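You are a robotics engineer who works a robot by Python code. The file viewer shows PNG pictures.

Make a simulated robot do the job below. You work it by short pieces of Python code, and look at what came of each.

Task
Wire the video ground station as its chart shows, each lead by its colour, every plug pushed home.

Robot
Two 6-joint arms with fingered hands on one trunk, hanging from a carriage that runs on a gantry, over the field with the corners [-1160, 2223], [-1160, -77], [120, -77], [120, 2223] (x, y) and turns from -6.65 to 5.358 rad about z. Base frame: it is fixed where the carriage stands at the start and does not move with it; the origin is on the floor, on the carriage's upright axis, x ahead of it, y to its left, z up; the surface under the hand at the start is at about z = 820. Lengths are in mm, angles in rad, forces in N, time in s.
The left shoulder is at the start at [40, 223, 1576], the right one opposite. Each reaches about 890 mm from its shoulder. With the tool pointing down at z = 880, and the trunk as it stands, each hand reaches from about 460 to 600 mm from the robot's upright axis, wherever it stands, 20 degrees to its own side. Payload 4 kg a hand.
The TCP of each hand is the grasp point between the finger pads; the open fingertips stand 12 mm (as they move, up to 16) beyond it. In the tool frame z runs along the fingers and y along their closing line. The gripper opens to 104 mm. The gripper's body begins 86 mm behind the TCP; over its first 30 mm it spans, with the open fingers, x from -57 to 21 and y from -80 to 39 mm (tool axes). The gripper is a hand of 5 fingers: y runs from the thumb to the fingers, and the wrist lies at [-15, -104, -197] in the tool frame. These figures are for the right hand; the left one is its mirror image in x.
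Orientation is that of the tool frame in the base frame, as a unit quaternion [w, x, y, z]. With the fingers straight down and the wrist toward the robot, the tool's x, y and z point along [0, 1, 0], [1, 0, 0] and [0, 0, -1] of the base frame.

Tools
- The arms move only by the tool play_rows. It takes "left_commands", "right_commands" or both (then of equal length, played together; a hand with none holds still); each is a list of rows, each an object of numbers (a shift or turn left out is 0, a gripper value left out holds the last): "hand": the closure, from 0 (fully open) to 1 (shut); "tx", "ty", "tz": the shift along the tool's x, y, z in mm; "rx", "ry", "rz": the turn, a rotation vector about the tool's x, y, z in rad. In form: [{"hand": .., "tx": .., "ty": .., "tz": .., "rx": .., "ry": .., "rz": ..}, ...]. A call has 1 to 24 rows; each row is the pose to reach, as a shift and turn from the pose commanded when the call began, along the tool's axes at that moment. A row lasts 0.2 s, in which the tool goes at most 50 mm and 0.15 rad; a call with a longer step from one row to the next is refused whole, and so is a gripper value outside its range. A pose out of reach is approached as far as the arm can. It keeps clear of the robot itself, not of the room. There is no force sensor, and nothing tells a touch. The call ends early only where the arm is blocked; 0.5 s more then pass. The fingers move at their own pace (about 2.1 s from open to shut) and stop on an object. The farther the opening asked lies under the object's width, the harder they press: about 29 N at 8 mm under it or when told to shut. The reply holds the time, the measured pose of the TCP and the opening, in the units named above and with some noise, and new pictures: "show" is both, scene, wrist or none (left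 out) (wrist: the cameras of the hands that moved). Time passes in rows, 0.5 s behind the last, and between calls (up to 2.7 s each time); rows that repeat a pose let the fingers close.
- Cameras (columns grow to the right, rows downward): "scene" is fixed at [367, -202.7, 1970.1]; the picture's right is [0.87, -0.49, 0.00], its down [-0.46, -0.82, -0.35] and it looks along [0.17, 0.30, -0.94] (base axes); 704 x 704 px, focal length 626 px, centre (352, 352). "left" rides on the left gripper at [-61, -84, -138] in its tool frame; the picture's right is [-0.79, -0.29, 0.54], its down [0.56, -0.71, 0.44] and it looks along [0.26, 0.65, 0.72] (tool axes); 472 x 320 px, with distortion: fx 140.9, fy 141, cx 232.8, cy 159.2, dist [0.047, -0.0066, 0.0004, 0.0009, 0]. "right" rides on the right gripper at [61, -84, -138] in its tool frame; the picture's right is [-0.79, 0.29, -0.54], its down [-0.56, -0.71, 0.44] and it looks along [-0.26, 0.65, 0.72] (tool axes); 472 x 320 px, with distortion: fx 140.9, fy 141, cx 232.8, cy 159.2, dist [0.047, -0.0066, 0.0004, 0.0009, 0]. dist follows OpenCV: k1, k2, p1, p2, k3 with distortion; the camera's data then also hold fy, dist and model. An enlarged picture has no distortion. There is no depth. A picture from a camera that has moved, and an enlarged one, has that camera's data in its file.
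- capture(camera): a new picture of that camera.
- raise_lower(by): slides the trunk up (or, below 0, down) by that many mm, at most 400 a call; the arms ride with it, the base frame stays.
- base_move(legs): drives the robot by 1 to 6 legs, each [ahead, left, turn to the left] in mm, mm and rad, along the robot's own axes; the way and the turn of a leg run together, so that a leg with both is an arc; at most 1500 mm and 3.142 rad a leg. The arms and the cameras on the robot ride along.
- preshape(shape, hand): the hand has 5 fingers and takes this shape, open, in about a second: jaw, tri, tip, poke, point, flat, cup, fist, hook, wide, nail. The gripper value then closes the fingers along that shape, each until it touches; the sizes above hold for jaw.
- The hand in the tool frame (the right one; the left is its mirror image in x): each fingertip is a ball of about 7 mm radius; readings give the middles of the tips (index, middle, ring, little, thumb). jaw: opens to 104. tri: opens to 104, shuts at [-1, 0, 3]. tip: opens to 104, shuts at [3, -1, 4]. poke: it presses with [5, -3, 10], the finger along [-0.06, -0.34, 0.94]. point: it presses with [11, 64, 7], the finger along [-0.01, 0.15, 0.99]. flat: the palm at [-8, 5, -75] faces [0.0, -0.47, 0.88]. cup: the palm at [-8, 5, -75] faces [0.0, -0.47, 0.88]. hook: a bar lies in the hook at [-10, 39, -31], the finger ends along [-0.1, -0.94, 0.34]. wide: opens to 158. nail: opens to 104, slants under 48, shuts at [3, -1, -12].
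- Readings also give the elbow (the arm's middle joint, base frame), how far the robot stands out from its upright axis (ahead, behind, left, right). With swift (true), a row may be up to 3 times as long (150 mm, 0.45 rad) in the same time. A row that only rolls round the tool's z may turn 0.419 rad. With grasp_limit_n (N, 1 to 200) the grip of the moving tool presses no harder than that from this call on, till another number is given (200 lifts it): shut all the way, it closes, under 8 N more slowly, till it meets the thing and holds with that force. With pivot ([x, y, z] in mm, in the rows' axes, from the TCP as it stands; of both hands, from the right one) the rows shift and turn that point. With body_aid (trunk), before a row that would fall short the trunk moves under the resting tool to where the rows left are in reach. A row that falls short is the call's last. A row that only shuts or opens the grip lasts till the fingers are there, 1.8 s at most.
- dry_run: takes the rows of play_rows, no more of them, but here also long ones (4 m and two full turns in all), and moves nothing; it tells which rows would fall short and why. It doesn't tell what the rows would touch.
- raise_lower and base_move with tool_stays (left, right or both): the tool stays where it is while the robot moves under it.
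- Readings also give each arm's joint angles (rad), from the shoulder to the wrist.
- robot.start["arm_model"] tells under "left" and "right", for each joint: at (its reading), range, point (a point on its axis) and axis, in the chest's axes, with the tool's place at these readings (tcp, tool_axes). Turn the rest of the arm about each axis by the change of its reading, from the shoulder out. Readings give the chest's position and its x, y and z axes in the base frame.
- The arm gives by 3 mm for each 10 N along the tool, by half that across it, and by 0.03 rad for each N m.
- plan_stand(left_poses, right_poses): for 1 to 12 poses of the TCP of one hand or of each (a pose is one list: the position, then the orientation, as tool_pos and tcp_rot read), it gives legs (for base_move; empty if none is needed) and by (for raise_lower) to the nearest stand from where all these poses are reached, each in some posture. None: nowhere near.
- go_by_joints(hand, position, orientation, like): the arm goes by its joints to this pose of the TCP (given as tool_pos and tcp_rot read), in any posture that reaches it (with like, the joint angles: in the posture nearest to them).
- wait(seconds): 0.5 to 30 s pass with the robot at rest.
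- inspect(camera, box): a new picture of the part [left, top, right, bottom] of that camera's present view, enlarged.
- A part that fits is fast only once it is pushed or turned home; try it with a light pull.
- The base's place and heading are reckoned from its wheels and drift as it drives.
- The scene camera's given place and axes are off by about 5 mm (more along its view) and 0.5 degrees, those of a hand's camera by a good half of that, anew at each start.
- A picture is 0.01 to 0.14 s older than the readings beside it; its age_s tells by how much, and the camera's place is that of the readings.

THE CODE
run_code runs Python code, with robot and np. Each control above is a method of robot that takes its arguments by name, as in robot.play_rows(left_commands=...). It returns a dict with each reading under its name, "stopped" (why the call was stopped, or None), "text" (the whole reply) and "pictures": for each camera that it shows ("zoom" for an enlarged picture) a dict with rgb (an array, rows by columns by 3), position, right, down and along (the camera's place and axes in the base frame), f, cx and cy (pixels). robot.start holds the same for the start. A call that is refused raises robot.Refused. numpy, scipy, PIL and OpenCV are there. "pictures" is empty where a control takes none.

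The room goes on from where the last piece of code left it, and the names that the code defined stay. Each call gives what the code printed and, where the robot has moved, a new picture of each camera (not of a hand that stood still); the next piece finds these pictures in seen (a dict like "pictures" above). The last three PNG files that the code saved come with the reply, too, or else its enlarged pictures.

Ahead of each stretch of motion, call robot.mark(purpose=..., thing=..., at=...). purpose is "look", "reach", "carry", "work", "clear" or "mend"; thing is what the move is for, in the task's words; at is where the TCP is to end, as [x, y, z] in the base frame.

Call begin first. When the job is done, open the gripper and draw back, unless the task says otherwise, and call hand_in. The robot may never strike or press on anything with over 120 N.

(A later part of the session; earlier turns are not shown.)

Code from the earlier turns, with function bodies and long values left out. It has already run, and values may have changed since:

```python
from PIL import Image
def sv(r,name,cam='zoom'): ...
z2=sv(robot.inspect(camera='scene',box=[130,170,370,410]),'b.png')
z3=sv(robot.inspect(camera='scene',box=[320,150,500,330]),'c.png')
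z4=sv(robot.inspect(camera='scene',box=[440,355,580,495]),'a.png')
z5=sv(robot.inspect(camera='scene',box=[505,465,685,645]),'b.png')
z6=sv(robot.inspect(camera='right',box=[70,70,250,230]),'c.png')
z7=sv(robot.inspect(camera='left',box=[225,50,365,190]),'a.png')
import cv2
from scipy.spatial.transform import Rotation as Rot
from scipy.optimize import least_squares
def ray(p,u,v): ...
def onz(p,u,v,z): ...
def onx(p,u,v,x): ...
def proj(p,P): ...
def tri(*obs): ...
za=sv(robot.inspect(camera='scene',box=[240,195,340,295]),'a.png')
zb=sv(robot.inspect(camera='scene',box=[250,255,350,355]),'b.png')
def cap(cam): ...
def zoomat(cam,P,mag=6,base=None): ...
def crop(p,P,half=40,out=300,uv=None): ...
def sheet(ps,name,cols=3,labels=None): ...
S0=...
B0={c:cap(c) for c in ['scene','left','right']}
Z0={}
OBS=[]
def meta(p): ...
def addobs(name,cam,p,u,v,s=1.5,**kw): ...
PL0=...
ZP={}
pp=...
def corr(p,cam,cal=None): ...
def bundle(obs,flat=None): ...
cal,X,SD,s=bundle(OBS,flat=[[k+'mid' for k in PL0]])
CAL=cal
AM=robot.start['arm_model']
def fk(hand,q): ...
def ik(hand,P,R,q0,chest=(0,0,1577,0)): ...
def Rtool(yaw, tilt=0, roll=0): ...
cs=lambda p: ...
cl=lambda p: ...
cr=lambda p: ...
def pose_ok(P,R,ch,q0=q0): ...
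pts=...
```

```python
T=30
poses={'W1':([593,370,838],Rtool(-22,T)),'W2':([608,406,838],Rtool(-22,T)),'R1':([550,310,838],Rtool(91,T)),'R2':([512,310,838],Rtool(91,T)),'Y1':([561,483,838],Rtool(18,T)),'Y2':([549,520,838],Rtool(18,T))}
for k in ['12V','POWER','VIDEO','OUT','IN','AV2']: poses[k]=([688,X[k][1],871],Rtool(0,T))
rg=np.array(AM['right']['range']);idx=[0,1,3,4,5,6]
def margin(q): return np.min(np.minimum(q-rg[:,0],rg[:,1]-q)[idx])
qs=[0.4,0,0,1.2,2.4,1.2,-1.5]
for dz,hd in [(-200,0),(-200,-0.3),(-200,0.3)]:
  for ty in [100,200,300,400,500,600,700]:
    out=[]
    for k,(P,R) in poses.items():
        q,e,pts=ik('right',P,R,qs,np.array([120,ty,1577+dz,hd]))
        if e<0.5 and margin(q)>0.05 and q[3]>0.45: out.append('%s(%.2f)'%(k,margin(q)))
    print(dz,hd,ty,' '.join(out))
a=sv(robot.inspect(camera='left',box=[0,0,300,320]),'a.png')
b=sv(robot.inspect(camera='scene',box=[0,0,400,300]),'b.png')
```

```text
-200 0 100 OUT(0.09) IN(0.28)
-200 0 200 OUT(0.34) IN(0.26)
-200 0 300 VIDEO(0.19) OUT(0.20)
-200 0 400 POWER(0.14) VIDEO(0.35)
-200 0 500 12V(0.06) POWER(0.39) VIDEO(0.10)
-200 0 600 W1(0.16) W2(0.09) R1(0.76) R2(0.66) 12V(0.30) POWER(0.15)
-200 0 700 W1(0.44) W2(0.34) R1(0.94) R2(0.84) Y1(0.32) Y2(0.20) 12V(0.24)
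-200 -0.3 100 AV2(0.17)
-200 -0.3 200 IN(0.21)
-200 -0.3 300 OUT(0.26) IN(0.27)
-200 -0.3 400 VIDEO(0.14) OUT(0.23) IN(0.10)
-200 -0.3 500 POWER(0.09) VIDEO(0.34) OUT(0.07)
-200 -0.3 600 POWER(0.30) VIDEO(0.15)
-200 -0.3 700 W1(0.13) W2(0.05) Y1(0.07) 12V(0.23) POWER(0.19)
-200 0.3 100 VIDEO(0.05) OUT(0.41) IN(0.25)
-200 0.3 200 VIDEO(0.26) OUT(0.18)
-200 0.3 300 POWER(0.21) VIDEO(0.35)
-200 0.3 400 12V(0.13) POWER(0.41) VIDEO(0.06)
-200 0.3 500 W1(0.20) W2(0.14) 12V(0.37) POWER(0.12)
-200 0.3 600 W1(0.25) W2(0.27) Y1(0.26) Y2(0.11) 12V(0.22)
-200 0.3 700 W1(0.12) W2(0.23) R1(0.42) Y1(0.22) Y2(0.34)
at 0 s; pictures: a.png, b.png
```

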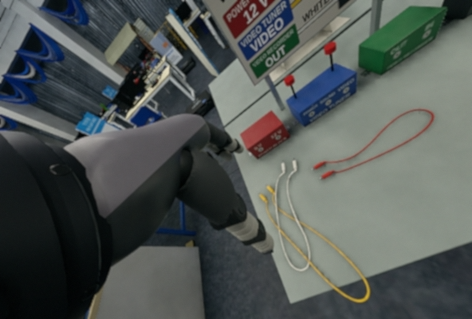

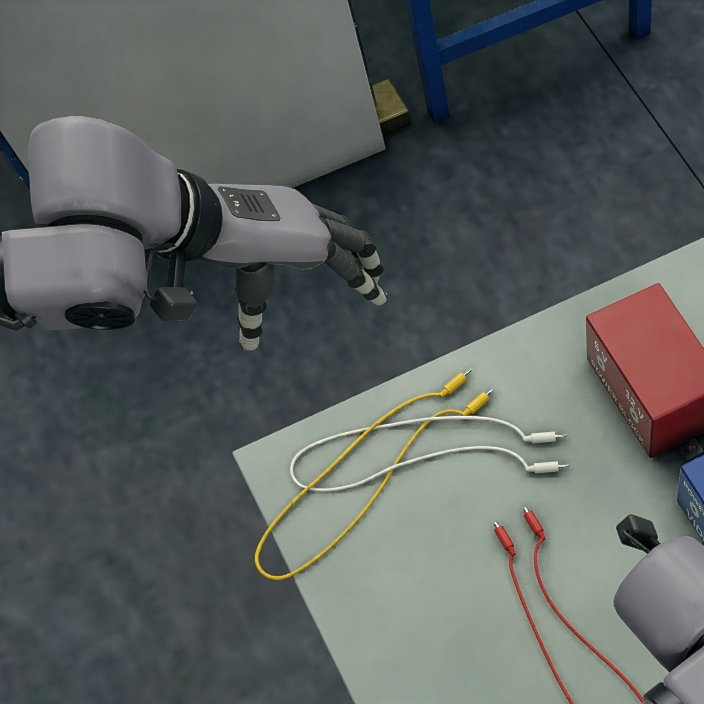

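```python
print('board foot',onz(cs(B0['scene']),218,85,0))
LAST=robot.start
def qR(q): return Rot.from_quat([q[1],q[2],q[3],q[0]]).as_matrix()
def cur(r=None):
    r=LAST if r is None else r
    return np.array(r['right_tool_pos'],float),qR(r['right_tcp_rot'])
def rep(r):
    global LAST
    LAST=r
    P,R=cur(r)
    print('t',r['time_s'],'stopped',r['stopped'],'P',P,'open',r['right_opening'],'base',r['robot x, y, heading'],'chest',r['chest position'])
    print('  axes x',R[:,0],'y',R[:,1],'q',r['right_joint angles'])
    print('  tips',r['right_fingertips'])
    return r
def rows_path(way,P0=None,R0=None,step=40,astep=0.13,hand0=None,hand1=None,nmin=2,ease=True):
    # way: list of (P,R); smooth path through them
    if P0 is None:P0,R0=cur()
    Ps=[P0]+[np.array(w[0],float) for w in way];Rs=[R0]+[w[1] for w in way]
    L=[max(np.linalg.norm(Ps[i+1]-Ps[i])/step,Rot.from_matrix(Rs[i].T@Rs[i+1]).magnitude()/astep,1e-6) for i in range(len(way))]
    S=np.r_[0,np.cumsum(L)]
    n=max(nmin,int(np.ceil(S[-1]+(1.5 if ease else 0))))
    w=np.ones(n)
    if ease and n>=4: w[0]=0.55;w[-1]=0.3;w[-2]=0.7
    ss=np.cumsum(w)/w.sum()*S[-1]
    rows=[]
    for j,s_ in enumerate(ss):
        i=min(np.searchsorted(S,s_-1e-9)-1,len(way)-1);i=max(i,0);f=(s_-S[i])/L[i]
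        P=Ps[i]+(Ps[i+1]-Ps[i])*f
        R=Rs[i]@Rot.from_rotvec(Rot.from_matrix(Rs[i].T@Rs[i+1]).as_rotvec()*f).as_matrix()
        t=R0.T@(P-P0);rv=Rot.from_matrix(R0.T@R).as_rotvec()
        row=dict(tx=t[0],ty=t[1],tz=t[2],rx=rv[0],ry=rv[1],rz=rv[2])
        if hand1 is not None: row['hand']=hand1 if hand0 is None else hand0+(hand1-hand0)*(j+1)/n
        rows.append({k:float(v) for k,v in row.items()})
    return rows
robot.mark(purpose='reach',thing='white lead, first plug',at=[593,370,838])
r=rep(robot.preshape(shape='tip',hand='right'))
rows=rows_path([([473,-270,1138],Rtool(-22,30))],hand1=0.75)
print(len(rows))
print(robot.dry_run(right_commands=rows)['text'])
```

```text
board foot [ 816.068 1678.553    0.   ]
t 0.9 stopped None P [ 639.3   15.6 1097.6] open 99.1 base [0.5, 0.6, -0.0] chest [-1.0, -0.5, 1577.6]
  axes x [0. 1. 0.] y [1. 0. 0.] q [0.56, -0.316, 0.0, 1.04, 2.761, 0.984, -2.951]
  tips [[11.0, 56.9, 2.6], [-10.2, -3.7, -42.3], [-26.3, -8.2, -49.9], [-42.3, -10.6, -54.6], [-0.5, -58.6, 2.0]]
17
right hand would fall short: row 1, 2, 3, 4, 5, 6, 7, 8, 9, 10, 11, 12, 13, 14, 15, 16, 17 (row 1: the arm would meet the robot's body; short by 10.0 mm and 0.07 rad; another posture of the arm reaches the last pose; with body_aid the robot looks for a place from which the rows are in reach)
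right fingertips at the last pose, as now bent (base frame): [[462.0, -326.0, 1141.0], [447.0, -254.0, 1169.0], [432.0, -243.0, 1168.0], [418.0, -235.0, 1165.0], [496.0, -214.0, 1136.0]]
at 1 s; pictures: scene, right
```

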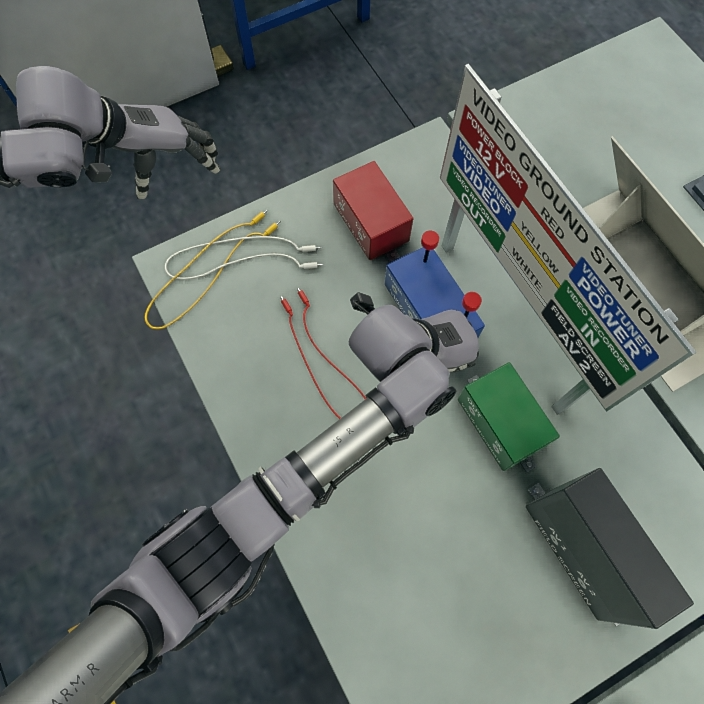

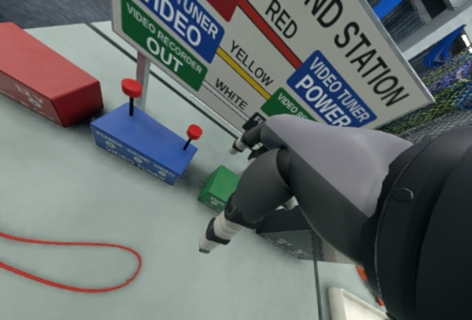

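```python
def chest_of(r=None):
    r=LAST if r is None else r
    a=np.array(r['chest axes']);return np.r_[r['chest position'],np.arctan2(a[0][1],a[0][0])]
def fkw(q,ch):
    C=Rot.from_euler('z',ch[3]).as_matrix();p,R,_=fk('right',q);U,_,Vt=np.linalg.svd(R);return C@p+ch[:3],C@U@Vt
ch=chest_of();qa=np.array(LAST['right_joint angles'])
qb,e,_=ik('right',[473,-270,1138],Rtool(-22,30),qs,ch);print(qb,e)
way=[fkw(qa+(qb-qa)*f,ch) for f in np.linspace(0,1,9)[1:]]
way[-1]=(np.array([473,-270,1138.]),Rtool(-22,30))
for w in way:print(w[0].round())
rows=rows_path(way,hand0=0,hand1=0.75)
print(len(rows))
print(robot.dry_run(right_commands=rows)['text'])
for k,(P,R) in poses.items():
    off={'W1':270,'W2':280,'R1':280,'R2':280,'Y1':250,'Y2':250,'12V':230,'POWER':365,'AV2':320}.get(k,280)
    q,e,pts=ik('right',P,R,qs,np.array([120,P[1]+off,1377,0]));print(k,q.round(2),round(e,1),pts[3].round())
```

```text
[ 0.073 -0.184  0.     1.924  2.165  1.676 -1.292] 2.1711210272068185e-13
[ 626.  -15. 1093.]
[ 612.  -49. 1089.]
[ 597.  -85. 1089.]
[ 579. -121. 1092.]
[ 558. -159. 1098.]
[ 534. -197. 1107.]
[ 506. -234. 1121.]
[ 473. -270. 1138.]
18
right hand would fall short: row 1, 2, 3, 4, 5, 6, 7, 8, 9, 10, 11, 12, 13, 14, 15, 16, 17, 18 (row 1: the arm would meet the robot's body; short by 5.0 mm and 0.035 rad; another posture of the arm reaches the last pose; with body_aid the robot looks for a place from which the rows are in reach)
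right fingertips at the last pose, as now bent (base frame): [[462.0, -326.0, 1141.0], [447.0, -254.0, 1169.0], [432.0, -243.0, 1168.0], [418.0, -235.0, 1165.0], [496.0, -214.0, 1136.0]]
W1 [ 0.07 -0.13  0.    1.62  2.22  1.5  -1.04] 0.0 [ 213.  463. 1039.]
W2 [ 0.11 -0.1   0.    1.57  2.25  1.51 -1.03] 0.0 [ 228.  498. 1040.]
R1 [-0.5   0.59  0.    1.75  2.86 -0.03 -1.8 ] 128.1 [  49.  177. 1111.]
R2 [-0.3   0.41  0.    1.86  0.86 -0.85  0.09] 0.0 [  97.  228. 1067.]
Y1 [-0.23  0.06  0.    1.9   2.64  1.06 -1.56] 0.0 [ 110.  491. 1036.]
Y2 [-0.27  0.06  0.    1.93  2.64  1.05 -1.56] 0.0 [  99.  527. 1038.]
12V [ 0.21 -0.13  0.    1.53  2.34  1.3  -1.35] 0.0 [ 261.  411. 1049.]
POWER [ 0.21  0.22  0.    1.51  2.69  1.27 -1.35] 0.0 [ 260.  291. 1055.]
VIDEO [ 0.21  0.    0.    1.55  2.47  1.3  -1.36] 0.0 [ 260.  158. 1046.]
OUT [ 0.21  0.    0.    1.55  2.47  1.3  -1.36] 0.0 [ 260.    3. 1046.]
IN [ 0.21  0.    0.    1.55  2.47  1.3  -1.36] 0.0 [ 260.  -76. 1046.]
AV2 [ 0.21  0.11  0.    1.54  2.57  1.29 -1.36] 0.0 [ 260. -328. 1048.]
at 1 s; pictures: scene
```

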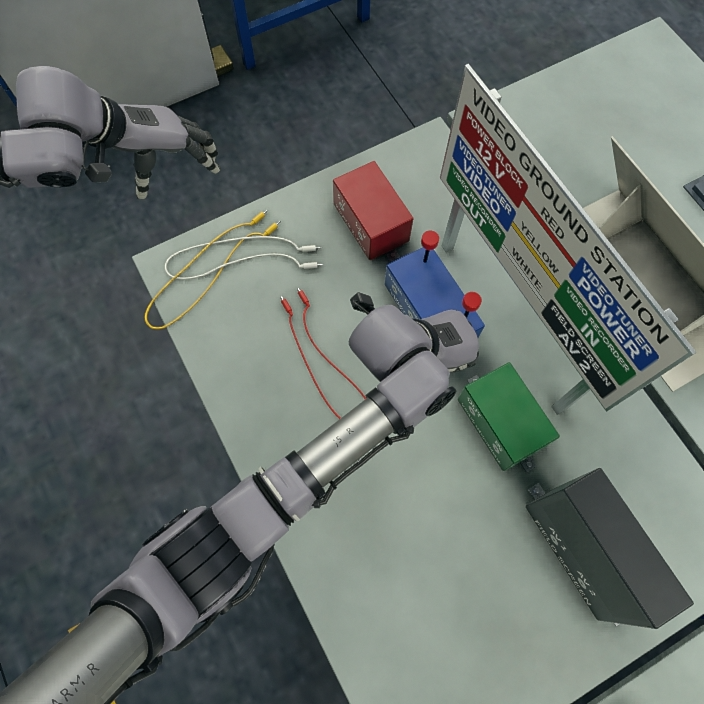

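```python
qs2=[0.2,0.2,0,1.5,-0.6,-1.3,1.7]
for ty in [250,660,720,780]:
  print('stand',ty)
  for k,(P,R) in poses.items():
    q,e,pts=ik('right',P,R,qs2,np.array([120,ty,1377,0]))
    if e<1 and q[1]>-0.25: print('  ',k,q.round(2),round(e,1),pts[3].round())
qb,e,_=ik('right',[473,-330,1138],Rtool(-22,30),qs2,ch);print(qb,e)
for f in np.linspace(0,1,9):print(fkw(qa+(qb-qa)*f,ch)[0].round())
```

```text
stand 250
   OUT [ 0.23 -0.15  0.    1.24 -0.9  -1.12  2.02] 0.0 [ 266.   77. 1052.]
   IN [ 0.23  0.02  0.    1.26 -0.72 -1.09  1.96] 0.0 [ 268.   21. 1049.]
   AV2 [ 0.42  0.47  0.    0.79 -0.27 -0.73  1.83] 0.0 [ 313. -128. 1109.]
stand 660
   W1 [ 0.09 -0.25  0.    1.27 -1.08 -1.34  2.4 ] 0.0 [ 221.  521. 1047.]
   R1 [-0.17  0.57  0.    1.66  1.1  -0.83 -0.02] 0.0 [ 142.  251. 1086.]
   R2 [-0.3   0.63  0.    1.76  1.13 -0.75  0.01] 0.0 [ 106.  234. 1102.]
   12V [ 0.23 -0.16  0.    1.24 -0.91 -1.12  2.02] 0.0 [ 266.  490. 1053.]
   POWER [ 0.24  0.13  0.    1.23 -0.61 -1.06  1.94] 0.0 [ 270.  393. 1053.]
   VIDEO [ 0.3   0.36  0.    1.05 -0.38 -0.91  1.89] 0.0 [ 285.  317. 1078.]
stand 720
   W1 [ 0.09 -0.12  0.    1.31 -0.94 -1.33  2.35] 0.0 [ 221.  538. 1039.]
   W2 [ 0.14 -0.19  0.    1.23 -1.02 -1.34  2.39] 0.0 [ 236.  562. 1046.]
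   R1 [-0.13  0.7   0.    1.53  1.33 -0.81 -0.17] 0.0 [ 155.  275. 1112.]
   R2 [-0.28  0.77  0.    1.63  1.4  -0.71 -0.15] 0.0 [ 121.  256. 1132.]
   12V [ 0.23 -0.03  0.    1.26 -0.78 -1.1   1.98] 0.0 [ 267.  507. 1049.]
   POWER [ 0.26  0.25  0.    1.17 -0.49 -1.    1.92] 0.0 [ 275.  413. 1062.]
   VIDEO [ 0.38  0.44  0.    0.88 -0.3  -0.78  1.85] 0.0 [ 303.  350. 1099.]
stand 780
   W1 [ 0.09  0.01  0.    1.31 -0.81 -1.31  2.31] 0.0 [ 222.  553. 1037.]
   W2 [ 0.13 -0.06  0.    1.26 -0.89 -1.32  2.34] 0.0 [ 236.  579. 1041.]
   R1 [-0.05  0.78  0.    1.33  1.55 -0.86 -0.37] 0.0 [ 177.  314. 1132.]
   R2 [-0.21  0.86  0.    1.43  1.65 -0.76 -0.38] 0.0 [ 142.  295. 1152.]
   Y1 [-0.22 -0.12  0.    1.65 -0.75 -0.85  1.71] 0.0 [ 116.  598. 1037.]
   Y2 [-0.25 -0.23  0.    1.66 -0.86 -0.82  1.72] 0.0 [ 106.  635. 1045.]
   12V [ 0.24  0.1   0.    1.24 -0.64 -1.07  1.95] 0.0 [ 269.  524. 1051.]
   POWER [ 0.3   0.35  0.    1.06 -0.38 -0.91  1.89] 0.0 [ 285.  438. 1078.]
   VIDEO [ 0.54  0.51  0.    0.56 -0.26 -0.59  1.78] 0.0 [ 340.  391. 1134.]
[ 0.106 -0.21   0.     1.598 -0.997 -1.514  2.096] 4.063364154129814e-13
[ 638.   17. 1099.]
[ 703.  -48. 1127.]
[ 734.  -70. 1181.]
[ 726.  -53. 1211.]
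[ 692.  -34. 1192.]
[ 647.  -52. 1142.]
[ 599. -119. 1096.]
[ 546. -222. 1087.]
[ 473. -330. 1138.]
at 1 s; pictures: none, as the robot has not moved
```

```python
def Rq(R):
    x,y,z,w=Rot.from_matrix(R).as_quat();return [float(w),float(x),float(y),float(z)]
qb,e,_=ik('right',[460,-405,1138],Rtool(-22,30),qs2,ch);print(qb,e)
print([fkw(qa+(qb-qa)*f,ch)[0].round() for f in np.linspace(0,1,9)])
r=rep(robot.go_by_joints(hand='right',position=[460,-405,1138],orientation=Rq(Rtool(-22,30)),like=[float(v) for v in qb]))
if r['stopped'] is None:
    r=rep(robot.base_move(legs=[[118,780,0]]))
    print(r['text'])
```

```text
[ 0.07  -0.004  0.     1.667 -0.79  -1.542  2.076] 4.3451679838797763e-13
[array([ 638.,   17., 1099.]), array([ 705.,  -62., 1124.]), array([ 735.,  -99., 1177.]), array([ 727.,  -93., 1206.]), array([ 691.,  -84., 1187.]), array([ 644., -111., 1137.]), array([ 592., -184., 1092.]), array([ 535., -293., 1084.]), array([ 460., -405., 1138.])]
t 6.7 stopped None P [ 460.2 -404.2 1138.1] open 104.0 base [0.5, 0.6, -0.0] chest [-1.1, -0.5, 1577.1]
  axes x [ 0.804 -0.324  0.498] y [-0.374 -0.928 -0.   ] q [0.068, 0.0, 0.0, 1.676, -0.785, -1.546, 2.07]
  tips [[10.5, 58.3, 3.2], [-10.1, -4.0, -46.8], [-26.0, -6.9, -54.9], [-42.0, -10.0, -61.6], [0.1, -59.7, 2.4]]
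t 10.9 stopped None P [ 576.4  369.4 1138.4] open 104.0 base [118.7, 777.2, 0.001] chest [116.8, 773.9, 1577.0]
  axes x [ 0.805 -0.32   0.5  ] y [-0.37  -0.929  0.001] q [0.068, -0.002, 0.0, 1.677, -0.787, -1.546, 2.066]
  tips [[10.5, 58.3, 3.2], [-10.1, -4.0, -46.8], [-26.0, -6.9, -54.9], [-42.0, -10.0, -61.6], [0.1, -59.7, 2.4]]
time_s: 10.9
left_tool_pos: [535.7, 1206.9, 1167.2]
left_tcp_rot: [0.0, 0.707, 0.707, -0.001]
left_opening: 103.8
left_shape: jaw
left_fingertips: [[-11.1, 58.2, 3.3], [10.0, 58.8, 4.1], [31.2, 58.8, -0.1], [55.2, 55.1, -17.2], [0.1, -59.1, 1.8]]
left_joint angles: [-0.337, 0.909, 0.0, 2.098, 0.552, -0.991, 0.494]
left_elbow: [115.3, 1268.0, 1366.2]
right_tool_pos: [576.4, 369.4, 1138.4]
right_tcp_rot: [0.049, 0.949, -0.182, 0.254]
right_opening: 104.0
right_shape: tip
right_fingertips: [[10.5, 58.3, 3.2], [-10.1, -4.0, -46.8], [-26.0, -6.9, -54.9], [-42.0, -10.0, -61.6], [0.1, -59.7, 2.4]]
right_joint angles: [0.068, -0.002, 0.0, 1.677, -0.787, -1.546, 2.066]
right_elbow: [210.6, 552.5, 1236.0]
trunk travel left (down, up): [-749.0, 51.0]
robot x, y, heading: [118.7, 777.2, 0.001]
stands out: [496.0, 94.0, 575.0, 474.0]
chest position: [116.8, 773.9, 1577.0]
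chest axes: [[1.0, -0.0001, 0.0], [0.0001, 1.0, -0.0003], [0.0, 0.0003, 1.0]]
at 11 s; pictures: scene, right, left
```

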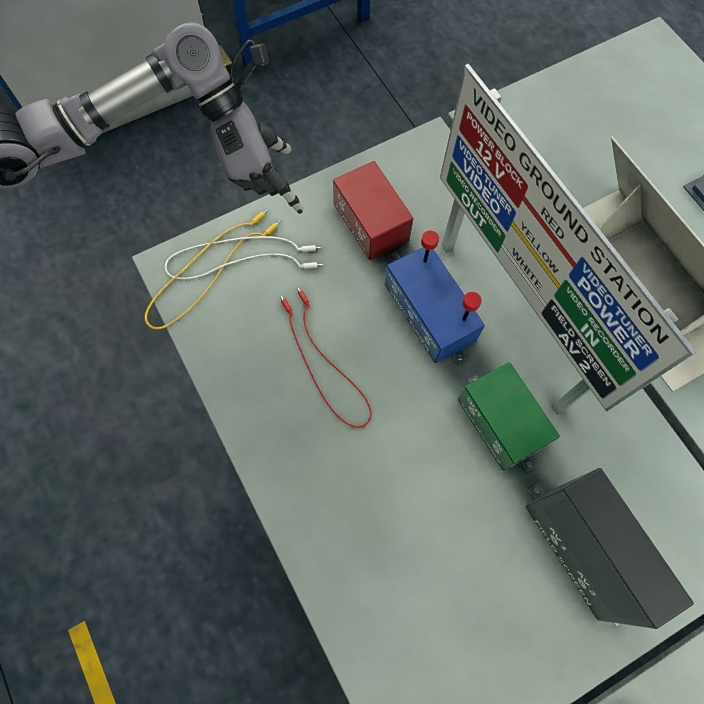

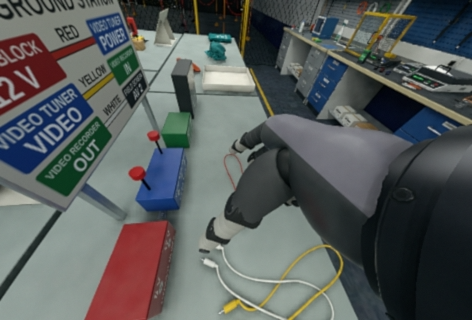

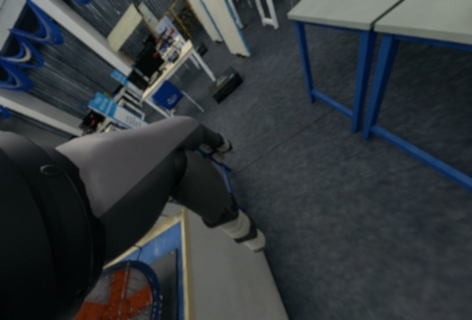

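```python
print('board corner',tri((cs(B0['scene']),218,85),(cl(B0['left']),190,247)))
from scipy import ndimage as ndi
def planeimg(p,O,e1,e2,half=20,res=0.15):
    n=int(2*half/res);g=(np.arange(n)-(n-1)/2)*res
    A,Bv=np.meshgrid(g,g)
    Pw=np.array(O)+A[...,None]*np.array(e1)+Bv[...,None]*np.array(e2)-p['position']
    c=np.stack([Pw@p['right'],Pw@p['down'],Pw@p['along']],-1)
    u=p['cx']+p['f']*c[...,0]/c[...,2];v=p['cy']+p['f']*c[...,1]/c[...,2]
    im=cv2.remap(np.asarray(p['rgb']).astype('uint8'),u.astype('float32'),v.astype('float32'),cv2.INTER_LINEAR)
    return im,g
def ring(p,P,half=26,res=0.2):
    # p raw or corrected picture; returns the point on plane x=P[0] at the ring's centre, radius estimates, picture
    im,g=planeimg(p,P,[0,-1,0],[0,0,-1],half,res)
    m=cv2.GaussianBlur(im.min(2).astype('float32'),(0,0),1.0)
    lo=np.percentile(m,30);hi=np.percentile(m,93)
    b=ndi.binary_fill_holes(m>(lo+hi)/2)
    b=ndi.binary_opening(b,structure=cv2.getStructuringElement(cv2.MORPH_ELLIPSE,(35,35)))
    lab,n=ndi.label(b)
    if n==0:return None,0,im
    ar=[(lab==i+1).sum() for i in range(n)];i=int(np.argmax(ar))+1
    yy,xx=np.nonzero(lab==i)
    c=np.array(P,float)+np.array([0,-g[0]-xx.mean()*res,-g[0]-yy.mean()*res])
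    im=im.copy();cv2.circle(im,(int(round(xx.mean())),int(round(yy.mean()))),int(round(np.sqrt(len(xx)/np.pi))),(255,0,255),1)
    return c,(round(2*xx.std()*res,2),round(2*yy.std()*res,2)),im
def sockobs(cam,names,view,Xs=None,store=True,fn='a.png'):
    b=cap(cam);ims=[];out={}
    for k in names:
        P=(X if Xs is None else Xs)[k]
        z=zoomat(cam,P,6,b);zc_=corr(z,cam)
        c,rad,im=ring(zc_,P);ims.append({'rgb':im})
        print(k,None if c is None else (c-P).round(1),rad)
        if c is not None:
            u,v=proj(zc_,c);out[k]=dict(name=k,cam=cam,p=meta(z),u=u,v=v,s=0.8,view=view)
    sheet(ims,fn,4,names)
    return out
o1=sockobs('right',['5V','12V','POWER','SOUND','VIDEO','OUT','IN','AV1','AV2'],'A1a')
o1s=sockobs('scene',['5V','12V','POWER','SOUND','VIDEO','OUT','IN','AV1','AV2'],'s',fn='b.png')
b=cap('right')
ZA={k:crop(zoomat('right',X[k+'mid'],6,b),X[k+'mid'],90,360) for k in PL0}
sheet(list(ZA.values()),'c.png',3,list(ZA))
```

```text
board corner (array([ 814.559, 1690.879,   -0.972]), [8.8, 8.8])
5V [ 0.   4.5 17.7] (np.float64(9.7), np.float64(9.09))
12V [ 0.   7.7 17.7] (np.float64(9.75), np.float64(9.06))
POWER [ 0.  13.4 18.1] (np.float64(9.79), np.float64(8.72))
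SOUND [ 0.  16.1 18.3] (np.float64(9.9), np.float64(8.54))
VIDEO [ 0.  18.1 18.1] (np.float64(8.84), np.float64(8.73))
OUT [ 0.  21.  18.5] (np.float64(5.7), np.float64(7.9))
IN [  0.  -14.5 -16.8] (np.float64(12.24), np.float64(10.88))
AV1 [  0.  -14.2  20.2] (np.float64(14.71), np.float64(7.05))
AV2 [  0.  -20.5  -4.3] (np.float64(6.59), np.float64(19.81))
5V [ 0.  -0.   0.2] (np.float64(9.88), np.float64(10.0))
12V [0.  0.1 0.2] (np.float64(9.79), np.float64(10.04))
POWER [0.  0.  0.1] (np.float64(9.82), np.float64(9.9))
SOUND [ 0.  -0.   0.3] (np.float64(9.81), np.float64(9.91))
VIDEO [ 0.  -0.   0.2] (np.float64(9.76), np.float64(9.84))
OUT [ 0.   0.1 -0.1] (np.float64(9.9), np.float64(10.0))
IN [0.  0.  0.1] (np.float64(9.93), np.float64(10.05))
AV1 [ 0.   0.1 -0.1] (np.float64(9.9), np.float64(9.92))
AV2 [ 0.   0.1 -0.3] (np.float64(9.88), np.float64(9.89))
at 11 s; pictures: a.png, b.png, c.png
```

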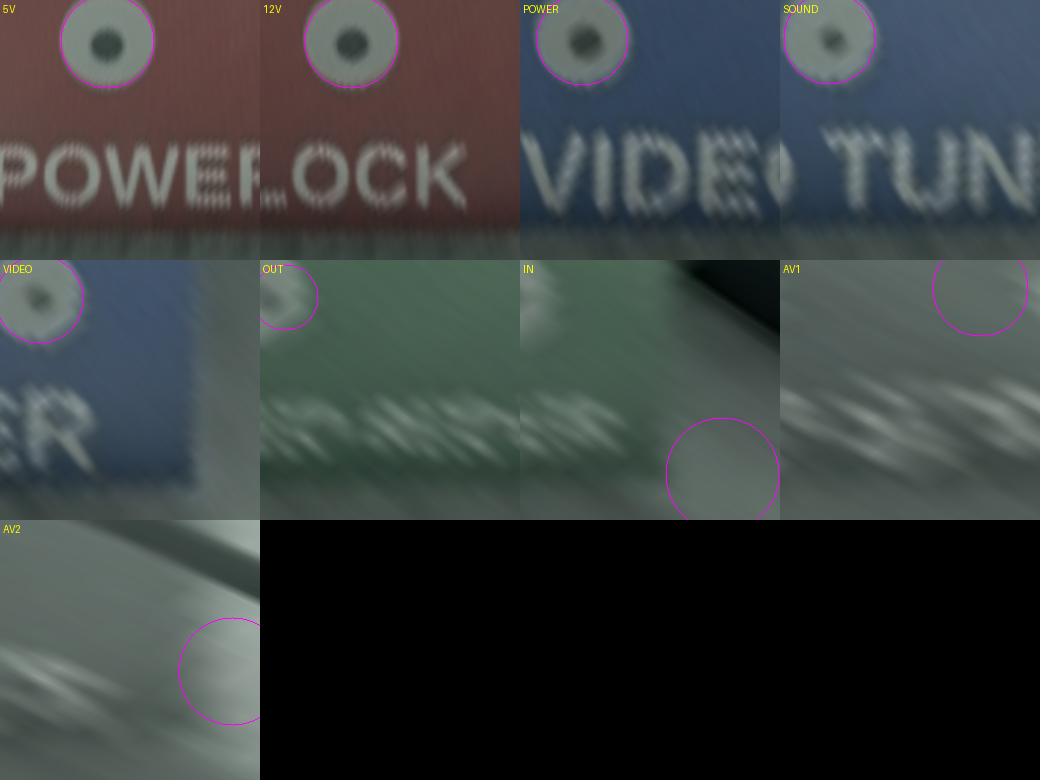

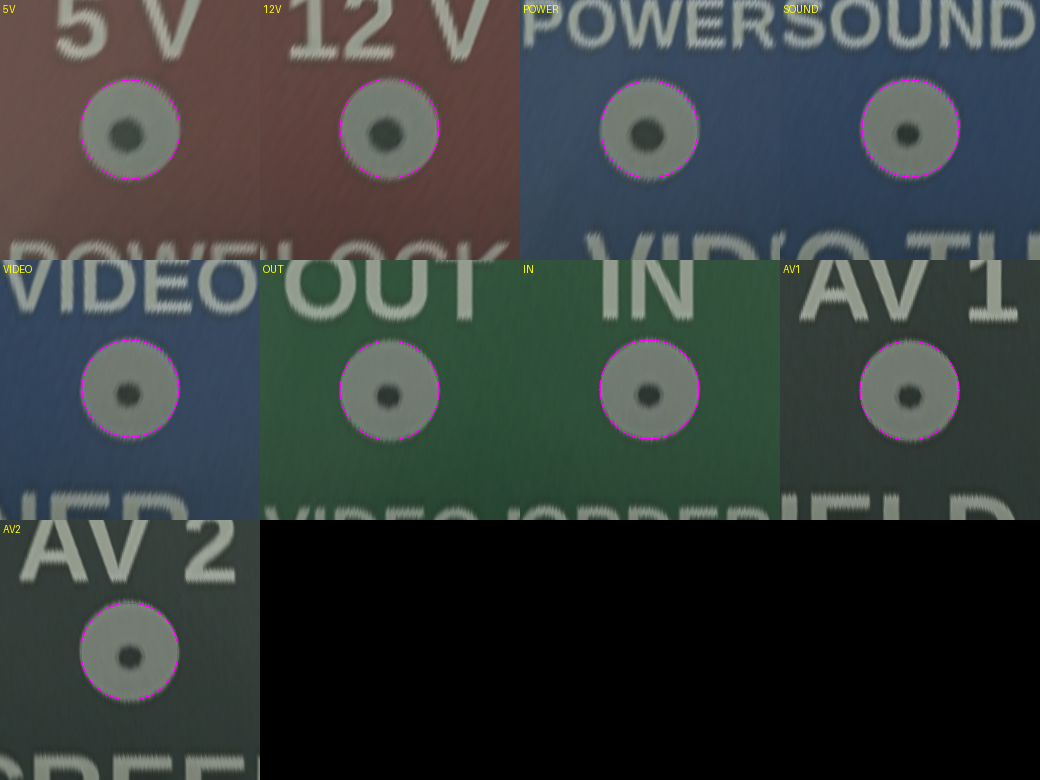

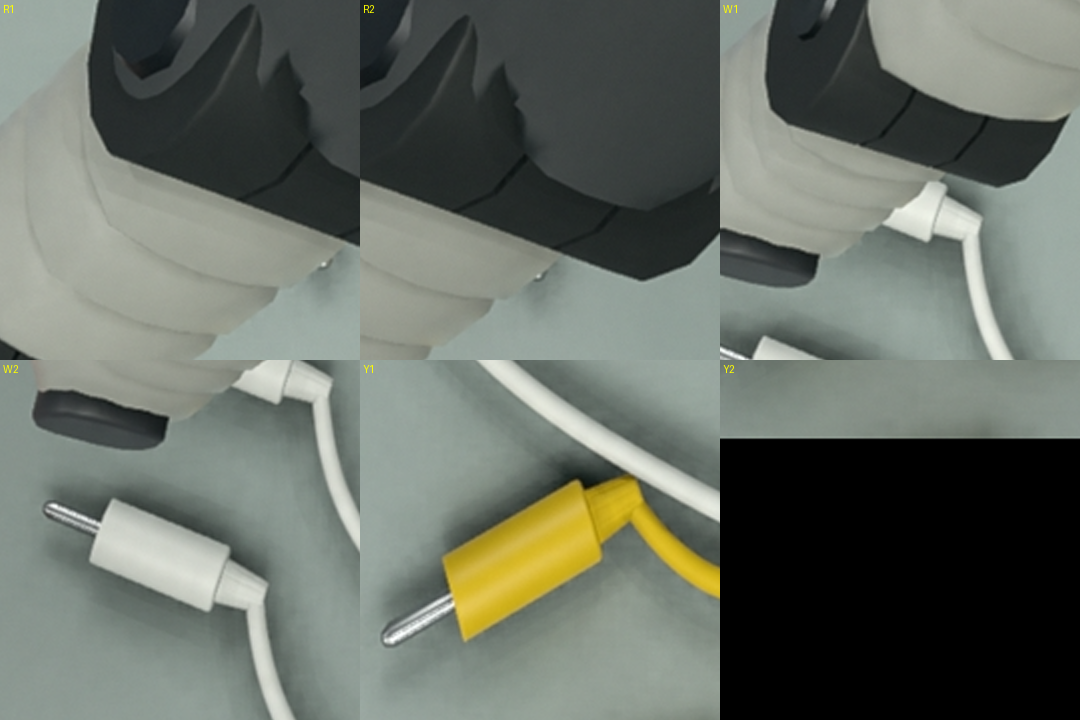

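```python
def sockobs(cam,names,view,stand=None,fn='a.png',half=36):
    b=cap(cam);ims=[];out=[]
    for k in names:
        P=X[k]
        bb=fix(b,cam,stand)
        z=zoomat(cam,P,6,bb);zc_=fix(z,cam,stand)
        c,rad,im=ring(zc_,P,half)
        if c is not None: c,rad,im=ring(zc_,c,16,0.2) if False else ring(zc_,c,24)
        ims.append({'rgb':im})
        print(k,None if c is None else (c-P).round(1),[float(a) for a in rad] if c is not None else '')
        if c is not None and abs(rad[0]/rad[1]-1)<0.12 and 8.8<rad[0]<11:
            u,v=proj(zc_,c);out.append(dict(name=k,cam=cam,p=meta(z),u=u,v=v,s=0.7,view=view,stand=stand))
    sheet(ims,fn,4,names)
    return out
ODO={None:np.zeros(3)};VE={};STC={None:np.zeros(2)}
def fix(p,cam,stand=None,view=None,cal=None,odo=None,ve=None):
    q=corr(p,cam,cal)
    if cam=='scene':return q
    o=(ODO if odo is None else odo).get(stand,np.zeros(3));c=np.r_[STC.get(stand,np.zeros(2)),0]
    Rz=Rot.from_rotvec([0,0,o[2]]).as_matrix()
    e=(VE if ve is None else ve).get(view,np.zeros(6));Rv=Rot.from_rotvec(e[3:]).as_matrix()@Rz
    q['position']=Rz@(q['position']-c)+c+np.r_[o[:2],0]+e[:3]
    for k in['right','down','along']:q[k]=Rv@q[k]
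    return q
SOCK=['5V','12V','POWER','SOUND','VIDEO','OUT','IN','AV1','AV2']
def bundle2(obs,verbose=True):
    global CAL,ODO,VE
    names=sorted({o['name'] for o in obs if sum(1 for b in obs if b['name']==o['name'])>1})
    obs=[o for o in obs if o['name'] in names]
    X0=np.array([X[n] if n in X else tri(*[(fix(o['p'],o['cam'],o.get('stand')),o['u'],o['v']) for o in obs if o['name']==n])[0] for n in names])
    cams=['scene','left','right']
    stands=sorted({o.get('stand') for o in obs if o.get('stand')});views=sorted({o['view'] for o in obs if o['cam']!='scene'})
    pri=np.r_[[4,4,7,.007,.007,.007],[2.5,2.5,3,.005,.005,.005]*2,[10,10,.01]*len(stands),[.5,.5,.5,.0015,.0015,.0015]*len(views)]
    n0=len(pri);ns=18+3*len(stands)
    def un(x):
        return ({c:x[6*i:6*i+6] for i,c in enumerate(cams)},{s_:x[18+3*i:21+3*i] for i,s_ in enumerate(stands)},{v:x[ns+6*i:ns+6*i+6] for i,v in enumerate(views)},x[n0:].reshape(-1,3))
    grp={}
    for o in obs: grp.setdefault((o['cam'],o.get('stand'),o.get('view'),tuple(np.round(o['p']['position'],2)),tuple(np.round(o['p']['along'],4))),[]).append(o)
    G=[(k,l[0]['p'],np.array([names.index(o['name']) for o in l]),np.array([[(o['u']-o['p']['cx'])/o['p']['f'],(o['v']-o['p']['cy'])/o['p']['f']] for o in l]),np.array([o['p']['f']/o['s'] for o in l])) for k,l in grp.items()]
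    order=[o for l in grp.values() for o in l]
    mids=[i for i,n in enumerate(names) if n.endswith('mid')];sk=[i for i,n in enumerate(names) if n in SOCK]
    def res(x):
        cal,odo,ve,Xx=un(x);r=[]
        for k,p,ii,uv,w in G:
            q=fix(p,k[0],k[1],k[2],cal,odo,ve);d=Xx[ii]-q['position']
            zz=d@q['along'];r.append(((np.c_[d@q['right']/zz,d@q['down']/zz]-uv)*w[:,None]).ravel())
        r.append(x[:n0]/pri);r.append((Xx[mids,2]-Xx[mids,2].mean())/0.4);r.append((Xx[sk,2]-Xx[sk,2].mean())/0.3)
        return np.concatenate(r)
    x0=np.r_[np.concatenate([CAL[c] for c in cams]),np.concatenate([ODO.get(s_,np.zeros(3)) for s_ in stands]+[VE.get(v,np.zeros(6)) for v in views]),X0.ravel()]
    s=least_squares(res,x0,x_scale=np.r_[pri,np.ones(X0.size)],loss='soft_l1',f_scale=2)
    sd=np.sqrt(np.diag(np.linalg.inv(s.jac.T@s.jac)))
    CAL,ODO,VE,Xx=un(s.x);X.update(dict(zip(names,Xx)));SD.update(dict(zip(names,sd[n0:].reshape(-1,3))))
    rr=np.abs(s.fun[:2*len(order)]).reshape(-1,2).max(1)
    if verbose:
        print('rms',np.sqrt(np.mean(s.fun**2)).round(2),'bad',[(o['name'],o['view'],round(e,1)) for o,e in zip(order,rr) if e>2.5])
        print('CAL',{c:np.r_[v[:3],v[3:]*1000].round(1) for c,v in CAL.items()},'sd right',np.r_[sd[12:15],sd[15:18]*1000].round(1));print('ODO',{c:np.r_[v[:2],v[2]*1000].round(1) for c,v in ODO.items()})
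    return s
for o in OBS:
    o['view']=o['cam']+'0';o['stand']=None
    o['s']=1.5 if o['name'] in SOCK else 2.0
OBS=[o for o in OBS if not(o['cam']=='scene' and o['name'] in SOCK)]
OBS+=sockobs('scene',SOCK,'scene0',fn='b.png')
STC['A1']=np.array([118.,775]);STAND='A1'
OBS+=sockobs('right',['5V','12V','POWER','SOUND','VIDEO'],'A1a','A1')
for k,l in {'W2':[(52,150),(160,195),(258,233)],'Y1':[(30,277),(162,200),(274,132)]}.items():
    for nm,(u,v) in zip(['tip','mid','tail'],l): addobs(k+nm,'right',ZA[k],u,v,2.5,view='A1a',stand='A1')
s=bundle2(OBS)
for k in ['12V','OUT','AV2','W1mid','W2mid']:print(k,X[k].round(1),SD[k].round(1))
```

```text
5V [ 0.  -0.   0.2] [9.87, 10.05]
12V [0.  0.1 0.2] [9.83, 10.04]
POWER [0.  0.1 0. ] [9.86, 9.98]
SOUND [ 0.  -0.1  0.4] [9.82, 9.96]
VIDEO [ 0.  -0.   0.3] [9.69, 9.88]
OUT [ 0.   0.1 -0.1] [9.92, 10.05]
IN [0.  0.  0.1] [9.95, 10.03]
AV1 [ 0.   0.1 -0. ] [9.87, 9.95]
AV2 [ 0.   0.1 -0.3] [9.86, 9.91]
5V [ 0.   4.6 18.1] [9.47, 9.65]
12V [ 0.   7.7 18.2] [9.5, 9.69]
POWER [ 0.  13.4 18.6] [9.47, 9.45]
SOUND [ 0.  16.1 19.2] [9.46, 9.41]
VIDEO [  0.  -35.9 -33.3] [15.81, 13.33]
rms 0.33 bad []
CAL {'scene': array([ 1.4, -1.1, -2.5, -2.5,  4.2, -6.3]), 'left': array([-1. , -0.1,  0.3, -0.6, -1.8, -0.8]), 'right': array([ 2.3,  2.6,  0.6, -1.2,  0.1,  4.7])} sd right [1.7 2.  2.2 3.4 2.9 2.8]
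ODO {'A1': array([-1.4, -4.2, -0.3])}
12V [708.5 360.  870.3] [2.7 2.2 3.7]
OUT [707.6 -55.5 870.4] [2.8 2.  3.7]
AV2 [ 706.8 -391.7  870.4] [3.3 3.7 3.7]
W1mid [596.9 367.9 832.5] [2.5 2.2 3.8]
W2mid [612.4 404.6 832.3] [2.6 2.3 3.8]
at 11 s; pictures: b.png, a.png
```

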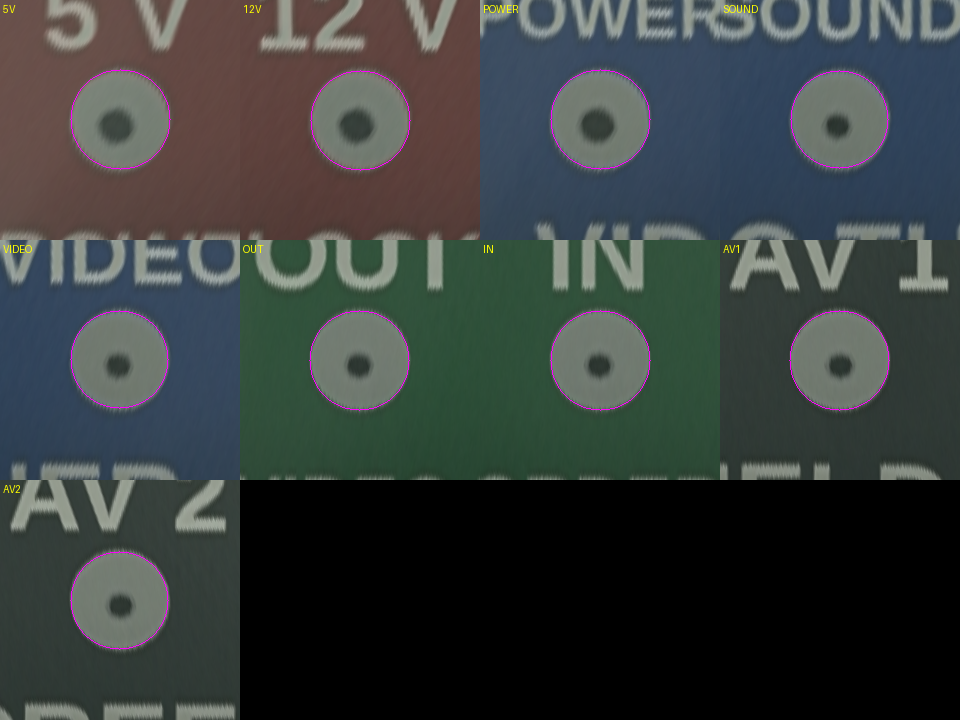

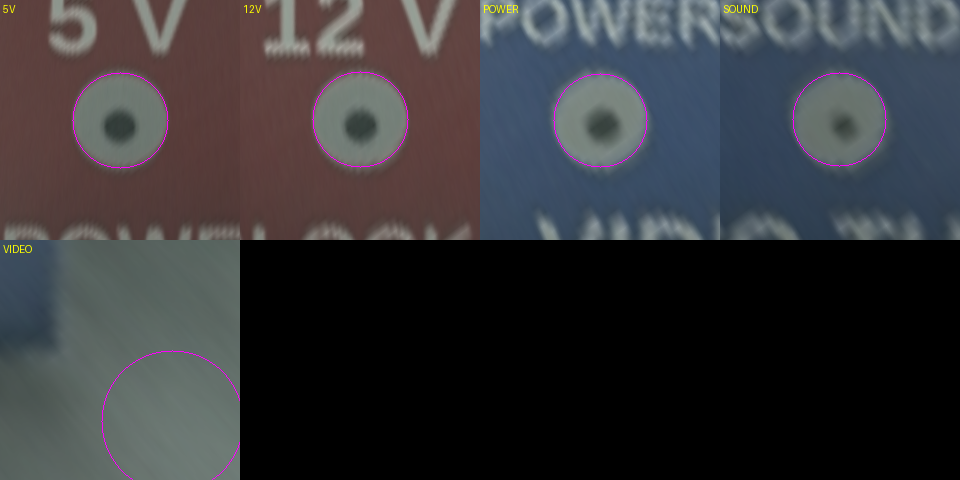

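```python
r=rep(robot.raise_lower(by=-200))
OBS+=sockobs('right',['5V','12V','POWER','SOUND'],'A1b','A1')
b=fix(cap('right'),'right','A1')
def plugcrops(names,stand,mag=4,half=100,fn='c.png'):
    b=fix(cap('right'),'right',stand);out={}
    for k in names:
        z=zoomat('right',X[k+'mid'],mag,b)
        out[k]=crop(z,None,half,400,uv=proj(fix(z,'right',stand),X[k+'mid']))
    sheet(list(out.values()),fn,3,list(out))
    for k in names:print(k,[proj(fix(out[k],'right',stand),X[k+n]).round() for n in['tip','mid','tail']])
    return out
ZA=plugcrops(['W1','W2','R1'],'A1')
```

```text
t 13.9 stopped None P [576.5 368.9 937.7] open 104.0 base [118.8, 777.5, 0.001] chest [116.7, 775.4, 1377.4]
  axes x [ 0.805 -0.32   0.5  ] y [-0.37  -0.929  0.001] q [0.066, -0.002, 0.0, 1.672, -0.785, -1.543, 2.072]
  tips [[10.5, 58.3, 3.2], [-10.1, -4.0, -46.8], [-26.0, -6.9, -54.9], [-42.0, -10.0, -61.6], [0.1, -59.7, 2.4]]
5V [ 0.   0.  -0.5] [9.94, 10.0]
12V [ 0.   0.4 -0.6] [9.96, 10.01]
POWER [ 0.   0.8 -0.7] [10.01, 9.91]
SOUND [ 0.   1.1 -0.7] [9.98, 9.86]
W1 [array([ 89., 163.]), array([200., 200.]), array([304., 236.])]
W2 [array([ 78., 155.]), array([200., 200.]), array([314., 243.])]
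R1 [array([211., 277.]), array([200., 200.]), array([187., 126.])]
at 14 s; pictures: scene, right, left, a.png, c.png
```

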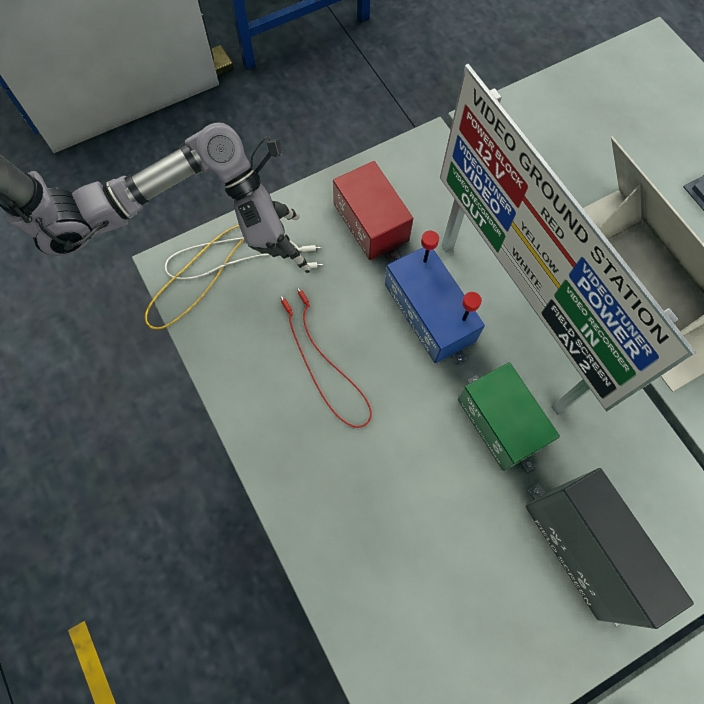

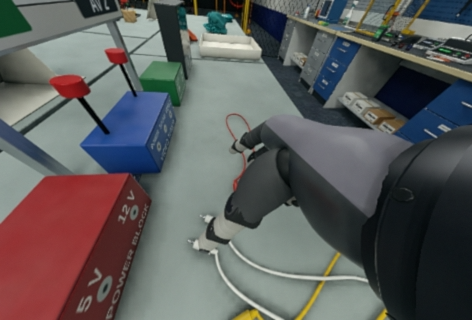

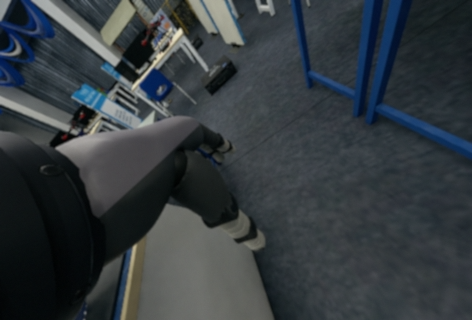

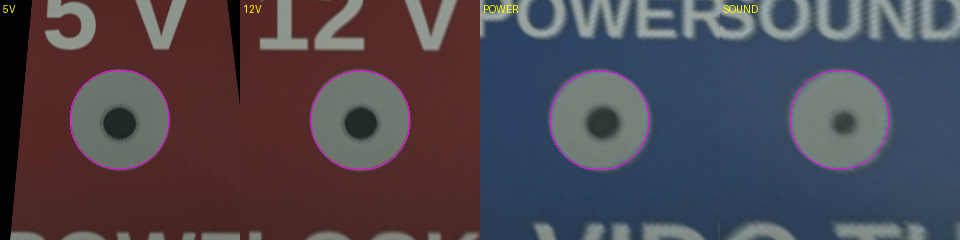

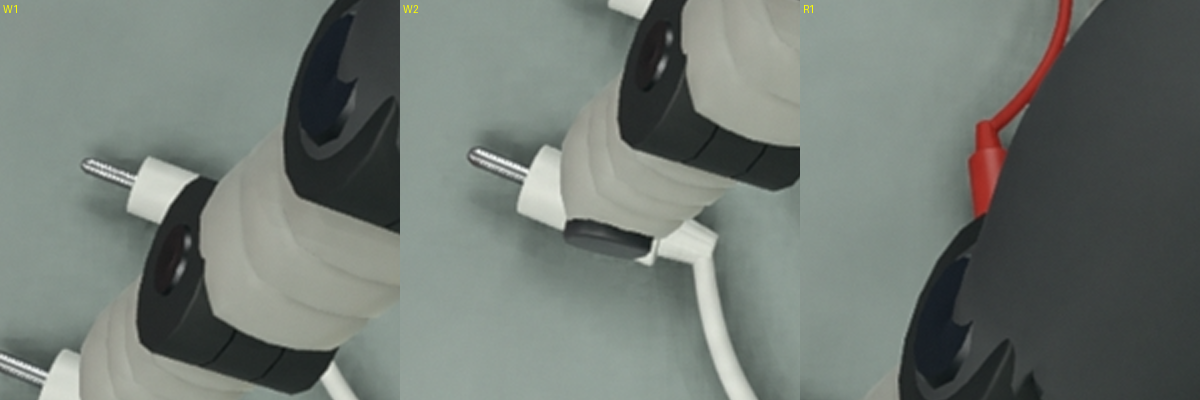

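```python
for n,k,(u,v) in [('W1tip','W1',(89,165)),('W2tip','W2',(76,155)),('W2tail','W2',(308,245)),('R1tail','R1',(187,127))]:
    addobs(n,'right',ZA[k],u,v,2.5,view='A1b',stand='A1')
s=bundle2(OBS)
for k in ['12V','W1tip','W1mid','W1tail']:print(k,X[k].round(1),SD[k].round(1))
def w2r(P,stand):
    o=ODO.get(stand,np.zeros(3));c=np.r_[STC.get(stand,np.zeros(2)),0]
    return Rot.from_rotvec([0,0,-o[2]]).as_matrix()@(np.array(P,float)-c-np.r_[o[:2],0])+c
def r2w(P,stand):
    o=ODO.get(stand,np.zeros(3));c=np.r_[STC.get(stand,np.zeros(2)),0]
    return Rot.from_rotvec([0,0,o[2]]).as_matrix()@(np.array(P,float)-c)+c+np.r_[o[:2],0]
PIN=np.array([3,-1,4.])
def play(rows,**kw):
    return rep(robot.play_rows(right_commands=rows,**kw))
Rg=Rtool(-22.3,30)
G=w2r(X['W1mid'],'A1');print(G)
Pt=G+[0,0,25]-Rg@PIN
rows=rows_path([(Pt,Rg)],step=12,hand1=0.75)
print(len(rows))
r=play(rows)
def zoomtool(Pt=(10,0,5),mag=4):
    P,R=cur();return zoomat('right',P+R@np.array(Pt,float),mag)
def save(p,fn): Image.fromarray(np.asarray(p['rgb']).astype('uint8')).save(fn)
za=zoomtool((3,0,10),3);save(za,'a.png')
zs=zoomat('scene',X['W1mid']+[0,0,15],6);save(zs,'b.png')
```

```text
rms 0.34 bad []
CAL {'scene': array([ 1.8, -0.9, -5.8, -2.7,  3.8, -6.3]), 'left': array([-1.9,  1. ,  0.5, -1.8, -1.4, -0.6]), 'right': array([ 2. ,  2.5,  1.5, -1.5, -0.7,  4.8])} sd right [1.7 2.  2.1 2.4 2.7 2.8]
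ODO {'A1': array([-1.9, -1.6, -0.2])}
12V [709.5 361.6 867.4] [2.5 1.6 2.8]
W1tip [621.3 359.7 828.4] [2.4 1.6 2.9]
W1mid [597.3 369.5 829.5] [2.4 1.6 2.9]
W1tail [575.4 378.7 830.2] [2.4 1.6 3. ]
[599.279 371.288 829.472]
9
t 16.1 stopped None P [595.2 373.2 857.8] open 26.7 base [118.8, 777.6, 0.001] chest [116.7, 775.5, 1377.4]
  axes x [ 0.801 -0.331  0.498] y [-0.382 -0.924 -0.   ] q [0.105, -0.009, 0.0, 1.36, -0.819, -1.358, 2.276]
  tips [[6.9, 19.0, 4.2], [-10.1, -4.0, -46.8], [-26.0, -6.9, -54.9], [-42.0, -10.0, -61.6], [0.2, -20.5, 2.7]]
at 16 s; pictures: scene, right, a.png, b.png
```

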